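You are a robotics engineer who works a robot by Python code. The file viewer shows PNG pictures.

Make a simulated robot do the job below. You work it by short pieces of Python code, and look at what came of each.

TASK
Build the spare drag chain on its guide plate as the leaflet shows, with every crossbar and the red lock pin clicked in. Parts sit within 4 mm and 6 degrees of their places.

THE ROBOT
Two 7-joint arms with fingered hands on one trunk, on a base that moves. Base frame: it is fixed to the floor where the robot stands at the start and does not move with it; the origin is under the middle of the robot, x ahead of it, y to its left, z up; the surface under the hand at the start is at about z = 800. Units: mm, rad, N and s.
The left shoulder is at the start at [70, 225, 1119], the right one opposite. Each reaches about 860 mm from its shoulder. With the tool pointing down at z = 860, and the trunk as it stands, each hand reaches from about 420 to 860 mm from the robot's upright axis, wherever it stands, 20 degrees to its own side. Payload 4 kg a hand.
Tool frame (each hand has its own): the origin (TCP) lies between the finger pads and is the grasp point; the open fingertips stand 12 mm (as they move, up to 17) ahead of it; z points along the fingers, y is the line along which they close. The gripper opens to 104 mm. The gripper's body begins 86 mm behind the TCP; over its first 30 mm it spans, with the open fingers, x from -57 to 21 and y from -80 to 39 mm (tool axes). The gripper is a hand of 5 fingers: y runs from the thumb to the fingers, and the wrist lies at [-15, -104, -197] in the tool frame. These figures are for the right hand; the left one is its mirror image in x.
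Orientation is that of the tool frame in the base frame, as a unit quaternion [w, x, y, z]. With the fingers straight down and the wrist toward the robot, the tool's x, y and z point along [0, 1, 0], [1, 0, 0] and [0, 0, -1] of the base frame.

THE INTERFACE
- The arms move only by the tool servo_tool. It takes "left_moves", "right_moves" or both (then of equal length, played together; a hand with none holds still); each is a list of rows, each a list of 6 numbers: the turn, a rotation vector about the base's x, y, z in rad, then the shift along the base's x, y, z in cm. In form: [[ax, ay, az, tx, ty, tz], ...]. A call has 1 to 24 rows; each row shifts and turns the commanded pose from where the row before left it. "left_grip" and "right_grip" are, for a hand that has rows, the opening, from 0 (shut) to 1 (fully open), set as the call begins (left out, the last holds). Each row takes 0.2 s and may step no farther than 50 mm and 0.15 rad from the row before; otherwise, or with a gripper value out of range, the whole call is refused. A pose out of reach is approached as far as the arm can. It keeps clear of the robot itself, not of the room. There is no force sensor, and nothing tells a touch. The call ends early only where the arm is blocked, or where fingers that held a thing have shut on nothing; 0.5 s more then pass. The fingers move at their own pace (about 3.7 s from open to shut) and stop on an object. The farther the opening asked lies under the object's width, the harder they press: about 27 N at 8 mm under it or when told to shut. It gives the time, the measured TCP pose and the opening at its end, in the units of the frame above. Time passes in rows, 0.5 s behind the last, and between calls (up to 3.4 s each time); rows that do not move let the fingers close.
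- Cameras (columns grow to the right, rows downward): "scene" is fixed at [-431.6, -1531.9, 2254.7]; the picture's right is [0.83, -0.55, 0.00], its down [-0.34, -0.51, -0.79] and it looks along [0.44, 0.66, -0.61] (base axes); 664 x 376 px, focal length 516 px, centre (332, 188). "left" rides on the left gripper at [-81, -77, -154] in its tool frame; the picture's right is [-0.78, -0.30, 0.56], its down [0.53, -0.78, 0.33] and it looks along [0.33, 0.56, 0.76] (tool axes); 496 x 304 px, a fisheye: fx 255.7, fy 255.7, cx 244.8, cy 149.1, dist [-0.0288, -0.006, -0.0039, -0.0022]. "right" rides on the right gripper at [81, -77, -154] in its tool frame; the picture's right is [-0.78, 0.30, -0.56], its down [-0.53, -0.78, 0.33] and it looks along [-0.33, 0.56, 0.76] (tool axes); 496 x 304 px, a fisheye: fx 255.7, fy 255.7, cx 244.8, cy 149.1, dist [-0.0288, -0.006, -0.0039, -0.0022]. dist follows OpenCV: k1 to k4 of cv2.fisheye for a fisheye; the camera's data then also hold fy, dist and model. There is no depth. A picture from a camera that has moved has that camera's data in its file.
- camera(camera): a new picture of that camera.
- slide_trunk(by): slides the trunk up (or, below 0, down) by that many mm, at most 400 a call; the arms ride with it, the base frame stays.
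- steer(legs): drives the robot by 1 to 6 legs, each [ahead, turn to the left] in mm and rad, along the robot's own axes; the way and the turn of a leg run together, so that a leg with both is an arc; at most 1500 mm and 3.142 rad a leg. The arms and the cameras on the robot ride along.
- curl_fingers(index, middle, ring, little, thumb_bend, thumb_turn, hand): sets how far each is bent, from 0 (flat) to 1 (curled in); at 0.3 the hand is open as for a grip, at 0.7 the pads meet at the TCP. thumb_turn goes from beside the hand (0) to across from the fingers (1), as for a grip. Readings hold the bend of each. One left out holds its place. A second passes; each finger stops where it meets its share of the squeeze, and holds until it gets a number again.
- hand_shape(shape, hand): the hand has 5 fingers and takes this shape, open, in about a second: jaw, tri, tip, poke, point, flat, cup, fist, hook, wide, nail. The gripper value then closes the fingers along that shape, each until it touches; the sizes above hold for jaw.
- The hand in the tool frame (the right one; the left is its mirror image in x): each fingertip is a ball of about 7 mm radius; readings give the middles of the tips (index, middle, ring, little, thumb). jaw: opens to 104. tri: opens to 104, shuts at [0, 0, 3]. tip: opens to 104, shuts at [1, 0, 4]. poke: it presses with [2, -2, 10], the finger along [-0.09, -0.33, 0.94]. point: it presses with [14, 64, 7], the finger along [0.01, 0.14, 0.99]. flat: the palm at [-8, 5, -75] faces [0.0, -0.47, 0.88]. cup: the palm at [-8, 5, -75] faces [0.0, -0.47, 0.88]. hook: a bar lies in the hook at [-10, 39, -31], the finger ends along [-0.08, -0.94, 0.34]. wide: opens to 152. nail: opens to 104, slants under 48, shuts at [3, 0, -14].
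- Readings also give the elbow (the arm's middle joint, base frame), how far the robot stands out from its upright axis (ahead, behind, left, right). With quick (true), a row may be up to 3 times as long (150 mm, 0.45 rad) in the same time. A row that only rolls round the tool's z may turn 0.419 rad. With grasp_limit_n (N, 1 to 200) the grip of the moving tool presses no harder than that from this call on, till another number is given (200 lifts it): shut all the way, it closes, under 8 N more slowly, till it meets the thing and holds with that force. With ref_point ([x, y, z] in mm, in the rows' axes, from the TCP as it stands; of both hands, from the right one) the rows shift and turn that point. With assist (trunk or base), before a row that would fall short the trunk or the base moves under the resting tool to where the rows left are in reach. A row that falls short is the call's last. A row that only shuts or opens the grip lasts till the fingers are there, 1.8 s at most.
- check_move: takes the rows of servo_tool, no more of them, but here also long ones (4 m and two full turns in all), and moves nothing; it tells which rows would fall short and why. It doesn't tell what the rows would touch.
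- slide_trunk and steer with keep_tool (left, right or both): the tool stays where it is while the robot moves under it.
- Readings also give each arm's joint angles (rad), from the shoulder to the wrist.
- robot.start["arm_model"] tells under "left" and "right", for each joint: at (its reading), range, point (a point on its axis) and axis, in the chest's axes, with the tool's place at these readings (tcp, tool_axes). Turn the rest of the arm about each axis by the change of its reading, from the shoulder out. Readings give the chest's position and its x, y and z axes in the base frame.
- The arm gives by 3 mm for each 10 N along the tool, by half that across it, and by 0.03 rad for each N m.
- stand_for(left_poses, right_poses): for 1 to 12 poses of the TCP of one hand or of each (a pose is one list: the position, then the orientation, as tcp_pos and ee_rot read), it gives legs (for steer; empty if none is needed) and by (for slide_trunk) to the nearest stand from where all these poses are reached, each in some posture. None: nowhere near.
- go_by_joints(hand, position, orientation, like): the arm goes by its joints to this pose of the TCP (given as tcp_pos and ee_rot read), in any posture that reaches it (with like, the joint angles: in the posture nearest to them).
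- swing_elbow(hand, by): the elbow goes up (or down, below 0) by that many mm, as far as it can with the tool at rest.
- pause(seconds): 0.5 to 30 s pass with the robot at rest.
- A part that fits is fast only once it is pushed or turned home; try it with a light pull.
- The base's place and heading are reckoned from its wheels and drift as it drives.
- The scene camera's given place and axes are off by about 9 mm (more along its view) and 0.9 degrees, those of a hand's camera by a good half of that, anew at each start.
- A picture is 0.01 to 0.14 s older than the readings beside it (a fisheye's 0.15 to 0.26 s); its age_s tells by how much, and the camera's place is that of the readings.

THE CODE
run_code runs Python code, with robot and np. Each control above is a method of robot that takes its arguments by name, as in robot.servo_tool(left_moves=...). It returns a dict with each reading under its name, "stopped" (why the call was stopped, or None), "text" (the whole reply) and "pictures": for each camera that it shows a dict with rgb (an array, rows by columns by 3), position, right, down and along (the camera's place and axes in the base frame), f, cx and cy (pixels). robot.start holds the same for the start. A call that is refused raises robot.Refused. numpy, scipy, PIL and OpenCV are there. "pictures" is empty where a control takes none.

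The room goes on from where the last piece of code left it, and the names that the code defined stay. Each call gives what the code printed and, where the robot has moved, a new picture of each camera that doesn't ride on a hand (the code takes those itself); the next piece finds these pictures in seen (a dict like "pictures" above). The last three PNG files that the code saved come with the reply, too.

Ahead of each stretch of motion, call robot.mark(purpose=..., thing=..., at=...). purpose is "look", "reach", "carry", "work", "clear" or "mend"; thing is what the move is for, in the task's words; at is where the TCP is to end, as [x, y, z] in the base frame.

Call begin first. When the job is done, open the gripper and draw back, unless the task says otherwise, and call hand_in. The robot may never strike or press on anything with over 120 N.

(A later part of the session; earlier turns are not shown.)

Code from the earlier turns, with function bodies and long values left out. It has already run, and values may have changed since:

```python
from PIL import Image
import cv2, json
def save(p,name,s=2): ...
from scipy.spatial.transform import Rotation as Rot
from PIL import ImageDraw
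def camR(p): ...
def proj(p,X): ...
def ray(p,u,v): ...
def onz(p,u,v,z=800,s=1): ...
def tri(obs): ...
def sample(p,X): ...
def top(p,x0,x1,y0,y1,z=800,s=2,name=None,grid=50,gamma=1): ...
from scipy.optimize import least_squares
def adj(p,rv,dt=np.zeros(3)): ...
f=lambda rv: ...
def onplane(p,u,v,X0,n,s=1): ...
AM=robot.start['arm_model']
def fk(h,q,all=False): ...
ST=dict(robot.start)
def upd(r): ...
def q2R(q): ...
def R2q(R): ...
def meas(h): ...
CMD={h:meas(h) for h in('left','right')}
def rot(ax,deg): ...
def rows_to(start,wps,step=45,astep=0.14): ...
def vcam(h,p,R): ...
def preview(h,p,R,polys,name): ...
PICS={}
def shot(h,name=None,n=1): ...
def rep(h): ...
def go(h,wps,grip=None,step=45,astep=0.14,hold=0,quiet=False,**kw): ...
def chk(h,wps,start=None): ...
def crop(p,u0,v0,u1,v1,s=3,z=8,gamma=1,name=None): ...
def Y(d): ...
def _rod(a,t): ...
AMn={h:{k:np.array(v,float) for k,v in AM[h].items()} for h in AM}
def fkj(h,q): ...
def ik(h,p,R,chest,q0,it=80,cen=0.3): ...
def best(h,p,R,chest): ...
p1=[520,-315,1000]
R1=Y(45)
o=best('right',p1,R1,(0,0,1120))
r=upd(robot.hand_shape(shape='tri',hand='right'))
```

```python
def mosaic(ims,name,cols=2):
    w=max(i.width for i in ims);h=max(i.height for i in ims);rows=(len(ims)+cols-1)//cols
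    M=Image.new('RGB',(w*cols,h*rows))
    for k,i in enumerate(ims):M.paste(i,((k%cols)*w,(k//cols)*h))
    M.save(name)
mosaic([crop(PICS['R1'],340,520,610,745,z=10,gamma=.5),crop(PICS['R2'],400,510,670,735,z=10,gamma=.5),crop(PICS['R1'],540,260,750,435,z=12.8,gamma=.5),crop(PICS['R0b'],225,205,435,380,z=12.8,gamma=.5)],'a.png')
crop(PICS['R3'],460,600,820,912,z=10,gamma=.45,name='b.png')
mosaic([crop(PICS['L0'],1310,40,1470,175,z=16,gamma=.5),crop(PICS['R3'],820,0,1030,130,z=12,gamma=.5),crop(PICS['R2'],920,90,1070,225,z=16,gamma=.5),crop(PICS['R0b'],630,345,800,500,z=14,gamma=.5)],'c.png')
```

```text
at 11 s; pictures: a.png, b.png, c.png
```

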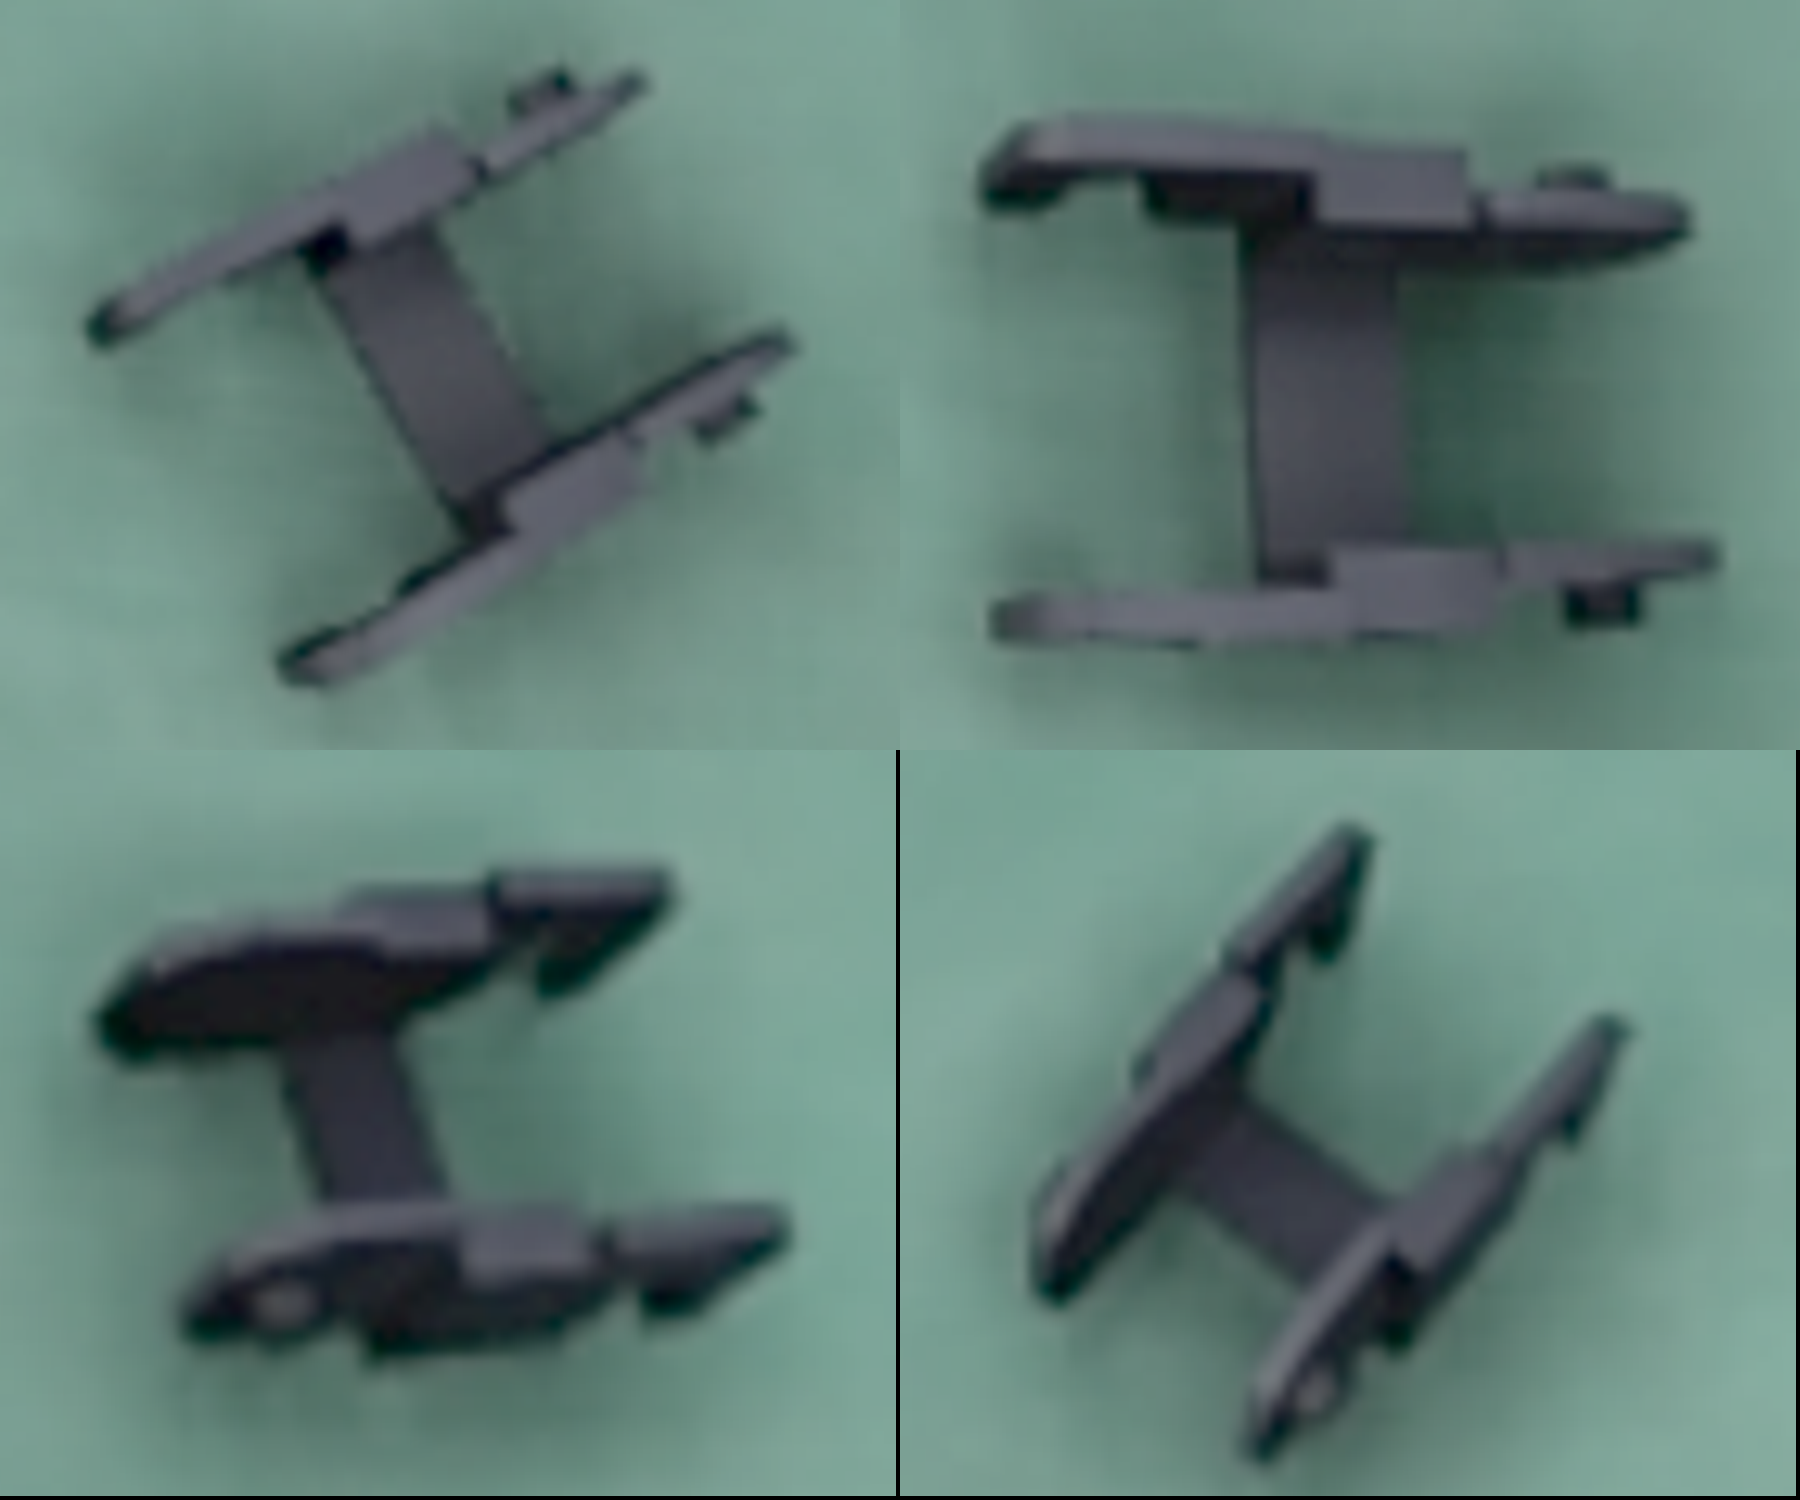

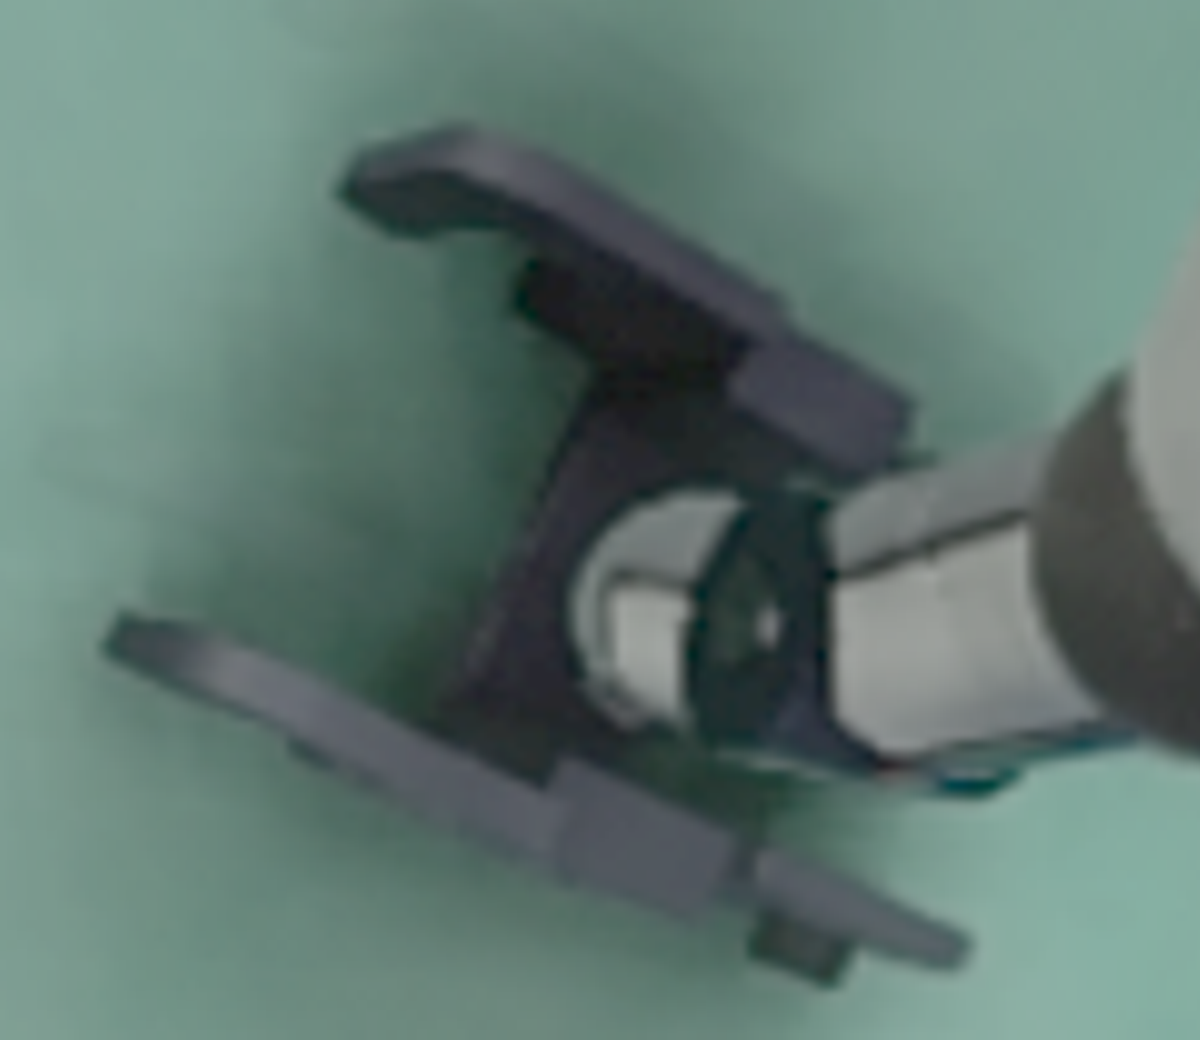

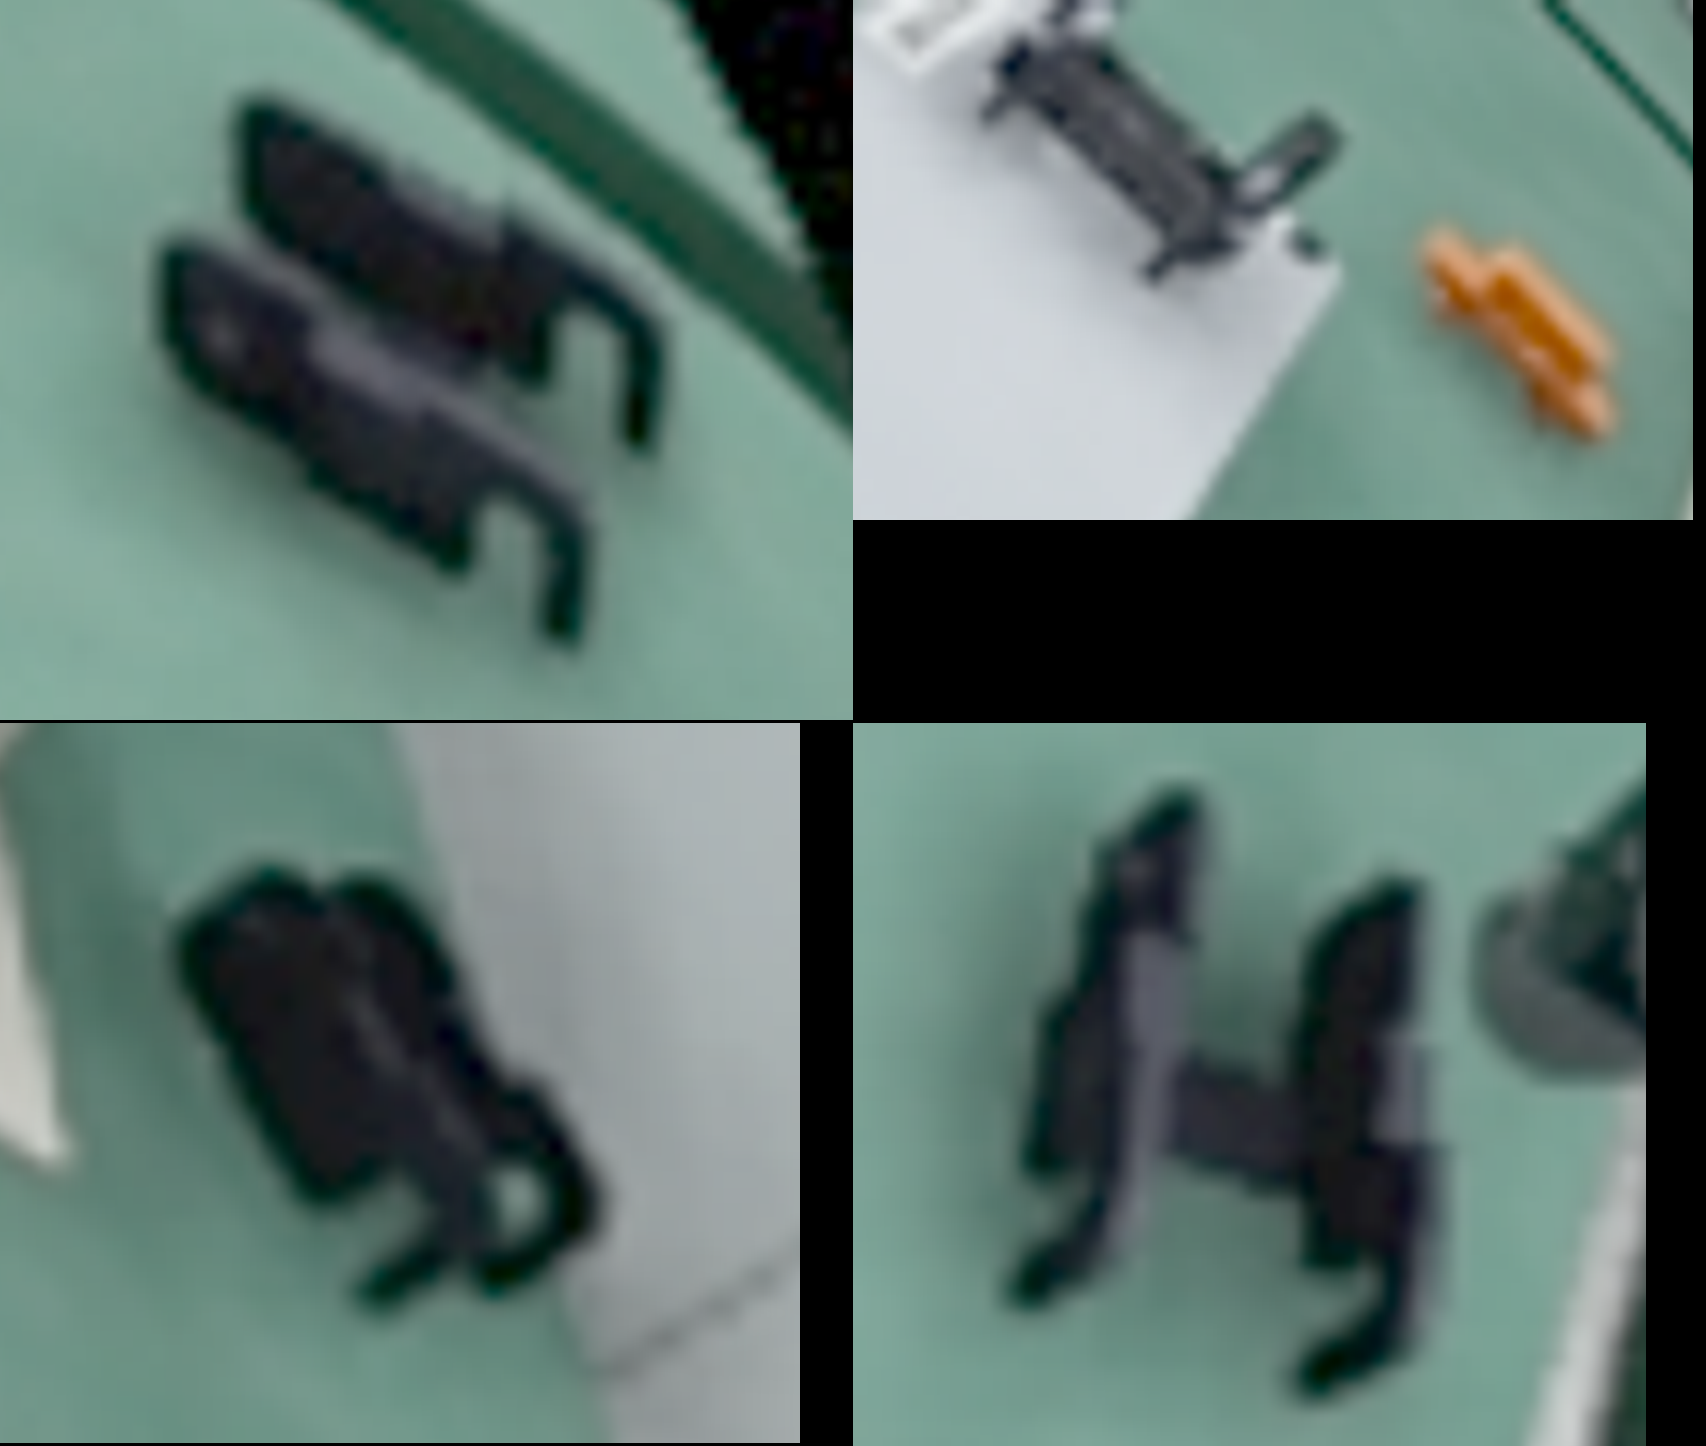

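```python
from scipy.ndimage import map_coordinates
def gray(p): return np.asarray(p['rgb']).astype(np.float32)@np.array([.299,.587,.114],np.float32)
def blob(p,u,v,r):
    g=gray(p)
    for it in range(6):
        xs=np.arange(-r,r+.01,.25);X,Yy=np.meshgrid(xs,xs);m=np.hypot(X,Yy)<=r
        a=map_coordinates(g,[Yy+v-.5,X+u-.5],order=1,mode='nearest');hi=np.percentile(a[m],85);lo=np.percentile(a[m],8)
        w=np.clip((hi-.25*(hi-lo)-a)/(.3*(hi-lo)),0,1)*m
        u+=(w*X).sum()/w.sum();v+=(w*Yy).sum()/w.sum()
    return u,v
def corner(p,u,v):
    g=cv2.resize(gray(p),None,fx=3,fy=3,interpolation=cv2.INTER_CUBIC)
    c=cv2.cornerSubPix(g,np.array([[[u*3-.5,v*3-.5]]],np.float32),(10,10),(2,2),(3,40,.01))[0,0]
    c=(c+.5)/3
    return tuple(c) if np.hypot(c[0]-u,c[1]-v)<1.2 else (u,v)
OBS={}
def addobs(k,d):
    p=PICS[k];OBS.setdefault(k,{})
    for n,(u,v) in d.items():
        u0,v0=u/3,v/3
        if n[0] in 'HS':
            dist=np.linalg.norm(onz(p,u0,v0,810)-p['position']);uv=blob(p,u0,v0,7.3*256/dist)
        else: uv=corner(p,u0,v0)
        OBS[k][n]=np.array(uv,float)
addobs('R0b',dict(H=(98,545),S1=(171,509),S2=(110,639),C1=(193,502),C2=(120,666),p1=(529,758),p2=(578,774),p3=(550,867),p4=(499,850)))
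addobs('R1',dict(H=(269,345),S1=(362,383),S2=(203,423),C1=(386,398),C2=(188,451),foot=(657,12)))
addobs('R2',dict(H=(464,260),S1=(537,342),S2=(363,289),C1=(554,368),C2=(334,303),foot=(932,171)))
addobs('R3',dict(H=(688,247),S1=(731,356),S2=(579,217),C1=(737,389),C2=(544,216),C3=(943,66),p4=(105,740),p3=(57,821),p1=(266,876),tr=(1394,233),br=(1004,229),bl=(1045,62),tl=(1279,60)))
addobs('L0',dict(H=(1374,668),S1=(1378,581),S2=(1438,688),C1=(1381,558),C2=(1455,689),foot=(793,481),br=(903,706),bl=(505,901)))
addobs('L1',dict(S3=(1256,708),S4=(1296,856),C3=(1233,698),C4=(1283,882),br=(1317,440)))
addobs('L2',dict(tl=(652,188)))
def orth(M):
    U,_,V=np.linalg.svd(M);return U@V
NOM={}
for h in('left','right'):
    ps=[p for p in PICS.values() if p.get('hand')==h]
    NOM[h]=(np.array([-81. if h=='left' else 81.,-77,-154]),orth(sum(camR(p)@p['tcp'][1] for p in ps)))
    print(h,[ (p['tcp'][1].T@(p['position']-p['tcp'][0])).round(1) for p in ps])
def E(rv):return Rot.from_rotvec(rv).as_matrix()
CAL={'left':np.zeros(6),'right':np.zeros(6)}
def base_pose(p):
    # mean of the TCP reading and of the pose that the picture's camera data imply
    t,R=p['tcp'];tn,M=NOM[p['hand']];R2=orth(camR(p)).T@M;t2=p['position']-R2@tn
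    return (t+t2)/2,orth(R+R2)
def cam(p,cal=None,d=None):
    h=p['hand'];cal=CAL[h] if cal is None else cal
    d=p.get('d',np.zeros(6)) if d is None else d
    t,R=p['tcp'];t=t+d[:3];R=E(d[3:])@R;tn,M=NOM[h]
    q={k:p[k] for k in('rgb','f','fy','cx','cy','dist','model','hand')};q['position']=t+R@(tn+cal[:3]);q['right'],q['down'],q['along']=M@E(cal[3:]).T@R.T;q['T']=(t,R)
    return q
def plate_pts(a):
    # a: hole x,y,z, yaw, half width, s of right end, s of left end, screw inset, screw height ; s runs toward the fixed end
    o=a[:3];ex=np.array([np.cos(a[3]),np.sin(a[3]),0]);ey=np.array([-np.sin(a[3]),np.cos(a[3]),0]);w,s0,s1,i,hh=a[4:9];z=np.array([0,0,hh])
    return dict(H=o,C1=o+w*ex+s0*ey,C2=o-w*ex+s0*ey,C3=o+w*ex+s1*ey,C4=o-w*ex+s1*ey,S1=o+(w-i)*ex+(s0+i)*ey+z,S2=o-(w-i)*ex+(s0+i)*ey+z,S3=o+(w-i)*ex+(s1-i)*ey+z,S4=o-(w-i)*ex+(s1-i)*ey+z)
PL=np.array([448,-142,812,.07,50,-40,355,10,1.])
def BA():
    global PL,LM
    ks=list(OBS);free=sorted({n for k in ks for n in OBS[k]}-set(plate_pts(PL)));free=[n for n in free if sum(n in OBS[k] for k in ks)>1]
    X0=[tri([(PICS[k],*OBS[k][n]) for k in ks if n in OBS[k]])[0] for n in free]
    x0=np.r_[CAL['left'],CAL['right'],PL,np.zeros(6*len(ks)),np.ravel(X0)]
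    def un(x):
        L=plate_pts(x[12:21]);L.update(zip(free,x[21+6*len(ks):].reshape(-1,3)));return {'left':x[:6],'right':x[6:12]},x[21:21+6*len(ks)].reshape(-1,6),L
    def f(x):
        c,D,L=un(x);r=[c[h]/np.r_[[4]*3,[.01]*3] for h in c]
        for k,d in zip(ks,D):
            q=cam(PICS[k],c[PICS[k]['hand']],d);r.append(d/np.r_[[.6]*3,[.0025]*3])
            for n,uv in OBS[k].items():
                if n in L:r.append((proj(q,L[n])-uv)/(.15 if n[0] in 'HS' else .3 if n[0] in 'Cp' else .5))
        return np.concatenate(r)
    s=least_squares(f,x0,x_scale='jac',loss='soft_l1',f_scale=2);c,D,LM=un(s.x);CAL.update(c);PL=s.x[12:21]
    sd=np.sqrt(np.diag(np.linalg.inv(s.jac.T@s.jac)))
    print('cost',s.cost,len(s.fun)-len(x0));print(CAL,sd[:12]);print('PL',PL,sd[12:21])
    for k,d in zip(ks,D):
        PICS[k]['d']=d;q=cam(PICS[k]);print(k,d[:3].round(2),np.degrees(d[3:]).round(2),{n:round(float(np.linalg.norm(proj(q,LM[n])-uv)),2) for n,uv in OBS[k].items() if n in LM})
    print({n:LM[n].round(1) for n in free})
BA()
```

```text
left [array([ -82. ,  -77.5, -153.4]), array([ -82.7,  -77.6, -154.3]), array([ -80.7,  -76.7, -152.2])]
right [array([  82.8,  -76.5, -153.6]), array([  82.7,  -76.5, -153.6]), array([  82.2,  -75.6, -152.9]), array([  80.5,  -76.7, -152.9]), array([  78.6,  -75.9, -153.3])]
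cost 31.47665149265985 62
{'left': array([ 1.995, -2.848, -4.437,  0.006, -0.016,  0.008]), 'right': array([-1.258,  4.481,  1.474,  0.008, -0.003,  0.002])} [3.112 2.985 3.179 0.006 0.006 0.004 1.438 1.131 3.082 0.003 0.003 0.004]
PL [ 445.432 -149.636  819.673    0.071   49.783  -39.94   360.465    9.962    1.284] [1.041 1.121 3.356 0.004 0.249 0.249 1.395 0.122 0.262]
R0b [ 0.04 -0.24 -0.36] [-0.14 -0.04  0.22] {'H': 0.1, 'S1': 0.21, 'S2': 0.05, 'C1': 0.03, 'C2': 0.42, 'p1': 0.19, 'p3': 0.09, 'p4': 0.23}
R1 [-0.24  0.38 -0.16] [0.   0.1  0.05] {'H': 0.05, 'S1': 0.15, 'S2': 0.12, 'C1': 0.41, 'C2': 0.31, 'foot': 0.53}
R2 [ 0.19 -0.09  0.61] [ 0.09  0.06 -0.63] {'H': 0.13, 'S1': 0.05, 'S2': 0.2, 'C1': 0.58, 'C2': 0.14, 'foot': 0.33}
R3 [ 0.01 -0.01 -0.07] [-0.07 -0.04  0.02] {'H': 0.16, 'S1': 0.09, 'S2': 0.05, 'C1': 0.28, 'C2': 0.09, 'C3': 0.33, 'p4': 0.13, 'p3': 0.06, 'p1': 0.08, 'br': 0.61, 'bl': 0.03, 'tl': 0.55}
L0 [ 0.18 -0.12  0.08] [-0.05 -0.04  0.  ] {'H': 0.14, 'S1': 0.08, 'S2': 0.1, 'C1': 0.17, 'C2': 0.8, 'foot': 0.14, 'br': 0.02, 'bl': 0.02}
L1 [-0.18  0.07  0.12] [-0.01  0.02 -0.05] {'S3': 0.03, 'S4': 0.18, 'C3': 0.17, 'C4': 0.53, 'br': 0.43}
L2 [-0.01  0.01 -0.17] [-0.02  0.03  0.  ] {'tl': 0.18}
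{'bl': array([550.8, 526.7, 813. ]), 'br': array([581.1, 119.3, 809.6]), 'foot': array([770.2, 129.5, 810.5]), 'p1': array([ 473.4, -420.9,  809.4]), 'p3': array([ 417.2, -456.9,  814.7]), 'p4': array([ 414.2, -425.2,  808.3]), 'tl': array([ 702.5,  551.7, 1066.7])}
at 11 s; pictures: none, as the robot has not moved
```

```python
p=shot('right','R3b',8);print(p['position'],PICS['R3']['position'],p['age_s'],robot.camera(camera='right')['taken'])
addobs('R3b',{n:uv*3 for n,uv in OBS['R3'].items()})
print({n:(OBS['R3b'][n]-OBS['R3'][n]).round(2) for n in OBS['R3']})
p=shot('left','L2b',8);print(p['position'],PICS['L2']['position']);addobs('L2b',dict(tl=(652,188)));print(OBS['L2b'],OBS['L2'])
for k,p in PICS.items():
    if 'hand' in p:
        t,R=p['tcp'];tn,M=NOM[p['hand']];R2=orth(camR(p)).T@M;print(k,p['position']-R2@tn-t,np.degrees(Rot.from_matrix(R2@R.T).as_rotvec()))
def draw(q,box,polys=(),pts=(),z=10,gamma=.5,circ=()):
    im=crop(q,*box,s=1,z=z,gamma=gamma);d=ImageDraw.Draw(im);o=np.array(box[:2])
    for pl,c in polys: d.line([tuple(x) for x in (np.r_[pl,pl[:1]]-o)*z],fill=c,width=1)
    for ps,c in pts:
        for x,y in (np.reshape(ps,(-1,2))-o)*z:d.ellipse([x-1.2,y-1.2,x+1.2,y+1.2],fill=c)
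    return im
def sph(q,X,r):
    v=X-q['position'];v/=np.linalg.norm(v);a=np.cross(v,[1,.2,.1]);a/=np.linalg.norm(a);b=np.cross(v,a);t=np.linspace(0,6.283,40)[:,None]
    return proj(q,X+r*(a*np.cos(t)+b*np.sin(t)))
ims=[]
for k,box in(('R1',(195,110,325,300)),('R3b',(195,110,325,300))):
    q=cam(PICS[k]);t,R=q['T'];ims.append(draw(q,box,[(sph(q,t+R@x,7),(255,255,0)) for x in PICS[k]['tips']],z=7))
mosaic(ims,'a.png')
q=cam(PICS['L2b']);t,R=q['T'];draw(q,(165,100,300,290),[(sph(q,t+R@x,7),(255,0,0)) for x in PICS['L2b']['tips']],z=7).save('b.png')
```

```text
[ 450.2 -383.1 1037. ] [ 450.1 -383.2 1036.9] 0.223 
{'H': array([-0.01, -0.01]), 'S1': array([-0.02, -0.01]), 'S2': array([-0.02, -0.  ]), 'C1': array([-0.02, -0.02]), 'C2': array([-0.03,  0.  ]), 'C3': array([0., 0.]), 'p4': array([0.04, 0.03]), 'p3': array([0.03, 0.05]), 'p1': array([-0.01, -0.03]), 'tr': array([-0.02, -0.01]), 'br': array([-0.1 ,  0.03]), 'bl': array([1.12, 0.42]), 'tl': array([0., 0.])}
[ 397.5  336.2 1080.4] [ 397.2  336.2 1080.7]
{'tl': array([217.333,  62.667])} {'tl': array([217.645,  62.931])}
L1 [-0.107 -1.136 -0.682] [ 0.001  0.002 -0.055]
L2 [ 0.11  -1.715  0.476] [ 0.002 -0.066  0.023]
L0 [ 0.08   0.399 -1.858] [0.019 0.063 0.035]
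R0 [ 0.258  1.762 -0.506] [-0.046  0.123  0.05 ]
R0b [ 0.206  1.674 -0.538] [-0.036  0.136  0.039]
R1 [ 0.252  2.019 -0.943] [ 0.049 -0.057  0.035]
R2 [ 0.73   0.191 -0.967] [-0.009 -0.055  0.024]
R3 [ 1.864  1.777 -0.628] [ 0.144  0.178 -0.146]
R3b [ 2.063  1.812 -0.528] [ 0.134  0.162 -0.181]
L2b [ 0.275 -1.613  0.252] [ 0.09  -0.112 -0.078]
at 11 s; pictures: a.png, b.png
```

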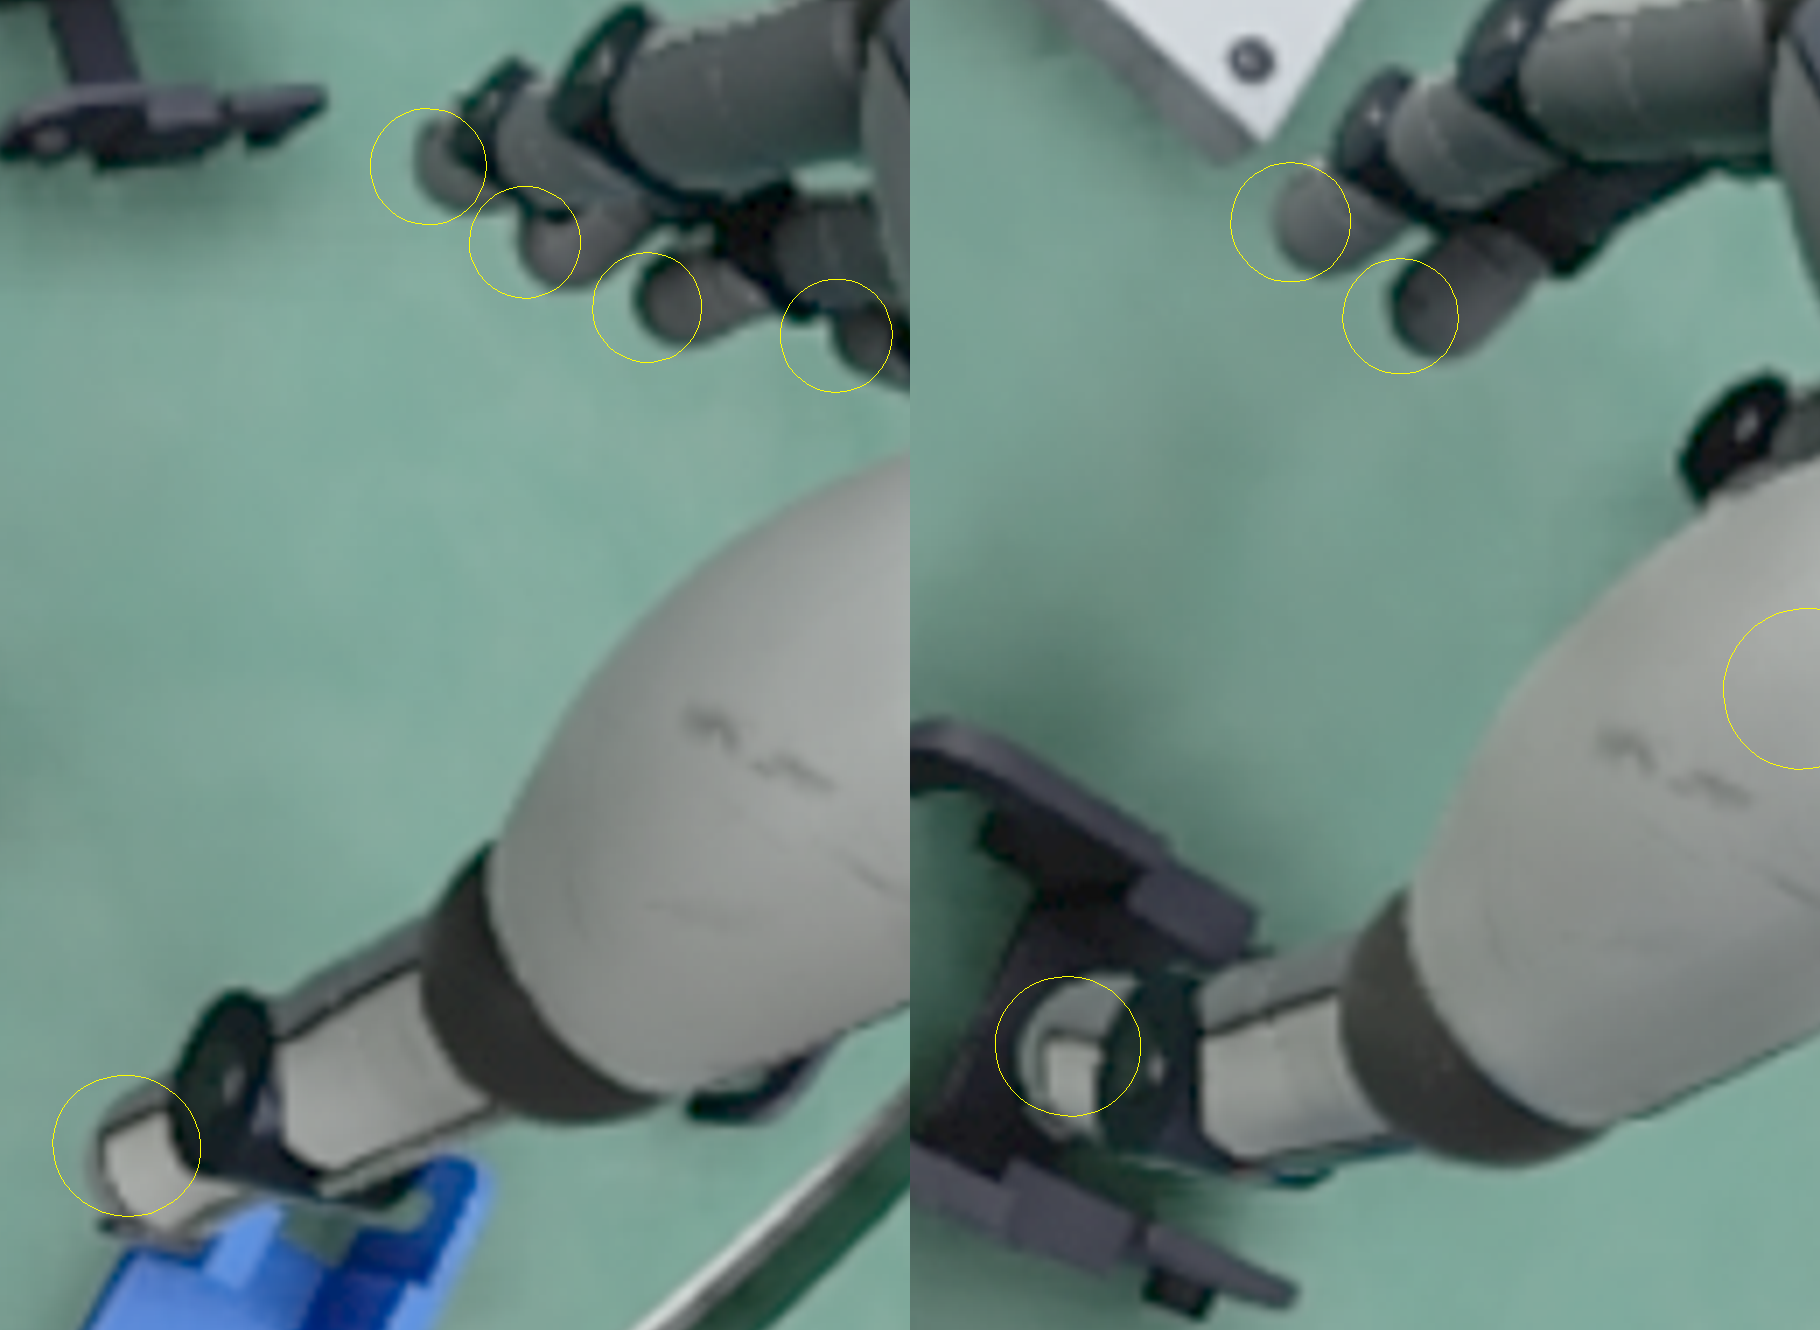

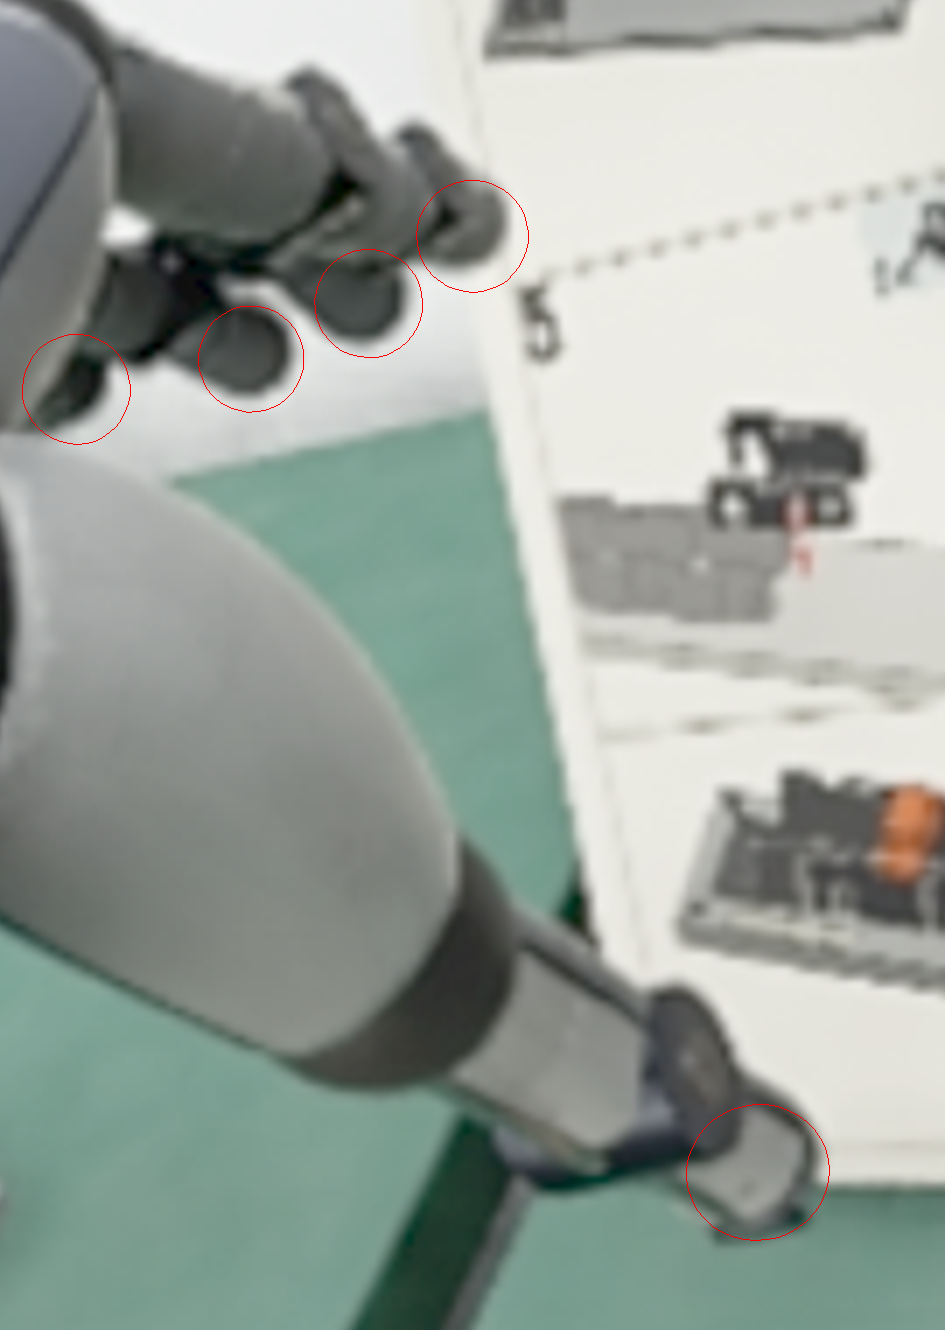

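```python
TIPS=[('right',PICS['R1']['tips'][i],uv) for i,uv in enumerate([(261,133.1),(276.1,144.7),(292.4,153.1),(320.7,156.9),(216.7,275.7)])]
TIPS+=[('right',PICS['R3b']['tips'][i],uv) for i,uv in[(0,(254,141.7)),(1,(270.3,154.7)),(4,(220,261.7))]]
TIPS+=[('left',PICS['L2b']['tips'][i],uv) for i,uv in enumerate([(230.7,131.7),(216.4,142.4),(200.1,150.3),(173.9,154),(272.9,266.4)])]
del OBS['R3b'],OBS['L2b']
MIX=0.
def base_pose(p):
    t,R=p['tcp'];tn,M=NOM[p['hand']];R2=orth(camR(p)).T@M;t2=p['position']-R2@tn
    return t*(1-MIX)+t2*MIX,orth(R*(1-MIX)+R2*MIX)
def cam(p,cal=None,d=None):
    h=p['hand'];cal=CAL[h] if cal is None else cal
    d=p.get('d',np.zeros(6)) if d is None else d
    if p.get('mix')!=MIX:p['bp']=base_pose(p);p['mix']=MIX
    t,R=p['bp'];tn,M=NOM[h];W=np.array([0,-104,-197.])*PIV
    R1=E(d[3:])@R;t=t+d[:3]+R@W-R1@W;R=R1
    q={k:p[k] for k in('rgb','f','fy','cx','cy','dist','model','hand')};q['position']=t+R@(tn+cal[:3]);q['right'],q['down'],q['along']=M@E(cal[3:]).T@R.T;q['T']=(t,R)
    return q
PIV=1.;SP=.8;SR=.003
def BA(verbose=True):
    global PL,LM
    ks=list(OBS);free=sorted({n for k in ks for n in OBS[k]}-set(plate_pts(PL)));free=[n for n in free if sum(n in OBS[k] for k in ks)>1]
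    X0=[tri([(PICS[k],*OBS[k][n]) for k in ks if n in OBS[k]])[0] for n in free]
    x0=np.r_[CAL['left'],CAL['right'],PL,np.zeros(6*len(ks)),np.ravel(X0)]
    def un(x):
        L=plate_pts(x[12:21]);L.update(zip(free,x[21+6*len(ks):].reshape(-1,3)));return {'left':x[:6],'right':x[6:12]},x[21:21+6*len(ks)].reshape(-1,6),L
    def f(x):
        c,D,L=un(x);r=[c[h]/np.r_[[4]*3,[.008]*3] for h in c]
        qs={h:cam(PICS['L1' if h=='left' else 'R1'],c[h]) for h in c}
        for h,X,uv in TIPS:
            q=qs[h];t,R=q['T'];r.append((proj(q,t+R@X)-uv)/1.5)
        for k,d in zip(ks,D):
            q=cam(PICS[k],c[PICS[k]['hand']],d);r.append(d/np.r_[[SP]*3,[SR]*3])
            for n,uv in OBS[k].items():
                if n in L:r.append((proj(q,L[n])-uv)/(.15 if n[0] in 'HS' else .35 if n[0] in 'Cp' else .5))
        return np.concatenate(r)
    s=least_squares(f,x0,x_scale='jac',loss='soft_l1',f_scale=2);c,D,LM=un(s.x);CAL.update(c);PL=s.x[12:21]
    sd=np.sqrt(np.diag(np.linalg.inv(s.jac.T@s.jac)))
    print('cost',s.cost,len(s.fun)-len(x0));print(CAL,sd[:12]);print('PL',PL,sd[12:21])
    for k,d in zip(ks,D):
        PICS[k]['d']=d;q=cam(PICS[k])
        if verbose:print(k,d[:3].round(2),np.degrees(d[3:]).round(2),{n:round(float(np.linalg.norm(proj(q,LM[n])-uv)),2) for n,uv in OBS[k].items() if n in LM})
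    if verbose:print({n:LM[n].round(1) for n in free})
for MIX in(1.,.5,0.):
    print('MIX',MIX);BA(MIX!=.5)
```

```text
MIX 1.0
cost 33.80553543733991 88
{'left': array([ 1.595, -2.643, -0.992,  0.007, -0.009,  0.006]), 'right': array([-0.542,  5.263,  6.519,  0.009, -0.003, -0.001])} [1.526 1.454 1.136 0.005 0.006 0.003 1.008 0.783 1.082 0.003 0.003 0.003]
PL [ 445.635 -147.518  814.536    0.073   49.752  -39.885  360.186    9.96     1.216] [0.967 0.997 1.717 0.003 0.24  0.241 1.384 0.134 0.277]
R0b [ 0.18 -0.18 -0.57] [-0.14 -0.06  0.16] {'H': 0.12, 'S1': 0.18, 'S2': 0.05, 'C1': 0.05, 'C2': 0.42, 'p1': 0.14, 'p3': 0.04, 'p4': 0.25}
R1 [ 0.08 -0.04 -0.06] [-0.05  0.03 -0.02] {'H': 0.04, 'S1': 0.13, 'S2': 0.13, 'C1': 0.5, 'C2': 0.25, 'foot': 0.37}
R2 [-0.05  0.15  0.9 ] [ 0.23  0.12 -0.7 ] {'H': 0.12, 'S1': 0.03, 'S2': 0.18, 'C1': 0.53, 'C2': 0.16, 'foot': 0.29}
R3 [-0.13  0.09  0.09] [-0.06 -0.1   0.12] {'H': 0.15, 'S1': 0.11, 'S2': 0.09, 'C1': 0.36, 'C2': 0.09, 'C3': 0.57, 'p4': 0.14, 'p3': 0.03, 'p1': 0.06, 'br': 0.62, 'bl': 0.03, 'tl': 0.84}
L0 [ 0.2  -0.29  0.06] [-0.16 -0.07 -0.01] {'H': 0.13, 'S1': 0.09, 'S2': 0.07, 'C1': 0.15, 'C2': 0.83, 'foot': 0.06, 'br': 0.08, 'bl': 0.02}
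L1 [-0.23  0.25  0.07] [ 0.06  0.03 -0.02] {'S3': 0.03, 'S4': 0.12, 'C3': 0.23, 'C4': 0.63, 'br': 0.52}
L2 [-0.04  0.03 -0.43] [-0.05  0.14  0.01] {'tl': 0.25}
{'bl': array([549.8, 532.8, 807.9]), 'br': array([580.6, 121.8, 804.6]), 'foot': array([769.8, 132.5, 805.4]), 'p1': array([ 474.2, -418.4,  804.3]), 'p3': array([ 418.3, -454.3,  810. ]), 'p4': array([ 415.1, -422.8,  803.4]), 'tl': array([ 700.7,  549.7, 1063.3])}
MIX 0.5
cost 31.86214595995741 88
{'left': array([ 1.56 , -2.647, -1.136,  0.007, -0.009,  0.006]), 'right': array([-0.567,  5.207,  6.39 ,  0.009, -0.002, -0.001])} [1.525 1.455 1.135 0.005 0.005 0.003 1.006 0.776 1.081 0.003 0.003 0.003]
PL [ 445.271 -147.915  814.457    0.073   49.828  -39.954  360.823    9.971    1.244] [0.966 0.993 1.705 0.003 0.239 0.241 1.372 0.134 0.277]
MIX 0.0
cost 31.127747295659134 88
{'left': array([ 1.515, -2.652, -1.282,  0.008, -0.009,  0.006]), 'right': array([-0.595,  5.157,  6.262,  0.009, -0.002, -0.   ])} [1.524 1.458 1.136 0.005 0.005 0.003 1.006 0.774 1.083 0.003 0.003 0.003]
PL [ 444.904 -148.298  814.38     0.072   49.904  -40.023  361.448    9.982    1.272] [0.971 0.992 1.699 0.003 0.239 0.241 1.365 0.134 0.278]
R0b [-0.12 -0.2  -0.28] [-0.14  0.04  0.2 ] {'H': 0.11, 'S1': 0.18, 'S2': 0.06, 'C1': 0.05, 'C2': 0.41, 'p1': 0.2, 'p3': 0.14, 'p4': 0.19}
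R1 [ 0.03  0.25 -0.14] [0.01 0.06 0.03] {'H': 0.05, 'S1': 0.11, 'S2': 0.11, 'C1': 0.47, 'C2': 0.29, 'foot': 0.4}
R2 [-0.06 -0.26  0.83] [ 0.11  0.08 -0.66] {'H': 0.12, 'S1': 0.03, 'S2': 0.18, 'C1': 0.54, 'C2': 0.12, 'foot': 0.43}
R3 [ 0.33  0.28 -0.03] [ 0.03 -0.13 -0.01] {'H': 0.17, 'S1': 0.07, 'S2': 0.05, 'C1': 0.3, 'C2': 0.06, 'C3': 0.4, 'p4': 0.11, 'p3': 0.09, 'p1': 0.09, 'br': 0.62, 'bl': 0.05, 'tl': 0.64}
L0 [ 0.17 -0.27 -0.08] [-0.13 -0.05  0.02] {'H': 0.14, 'S1': 0.11, 'S2': 0.1, 'C1': 0.14, 'C2': 0.79, 'foot': 0.03, 'br': 0.13, 'bl': 0.04}
L1 [-0.31  0.18  0.12] [ 0.03  0.05 -0.06] {'S3': 0.05, 'S4': 0.14, 'C3': 0.24, 'C4': 0.63, 'br': 0.56}
L2 [-0.03  0.02 -0.35] [-0.04  0.11  0.01] {'tl': 0.2}
{'bl': array([550.1, 536.4, 806.6]), 'br': array([580.5, 122.1, 804.3]), 'foot': array([771.1, 133.3, 804. ]), 'p1': array([ 473.5, -420.3,  802.8]), 'p3': array([ 417.1, -456.2,  809.1]), 'p4': array([ 414. , -424.6,  802.5]), 'tl': array([ 700.3,  550.8, 1062.8])}
at 11 s; pictures: none, as the robot has not moved
```

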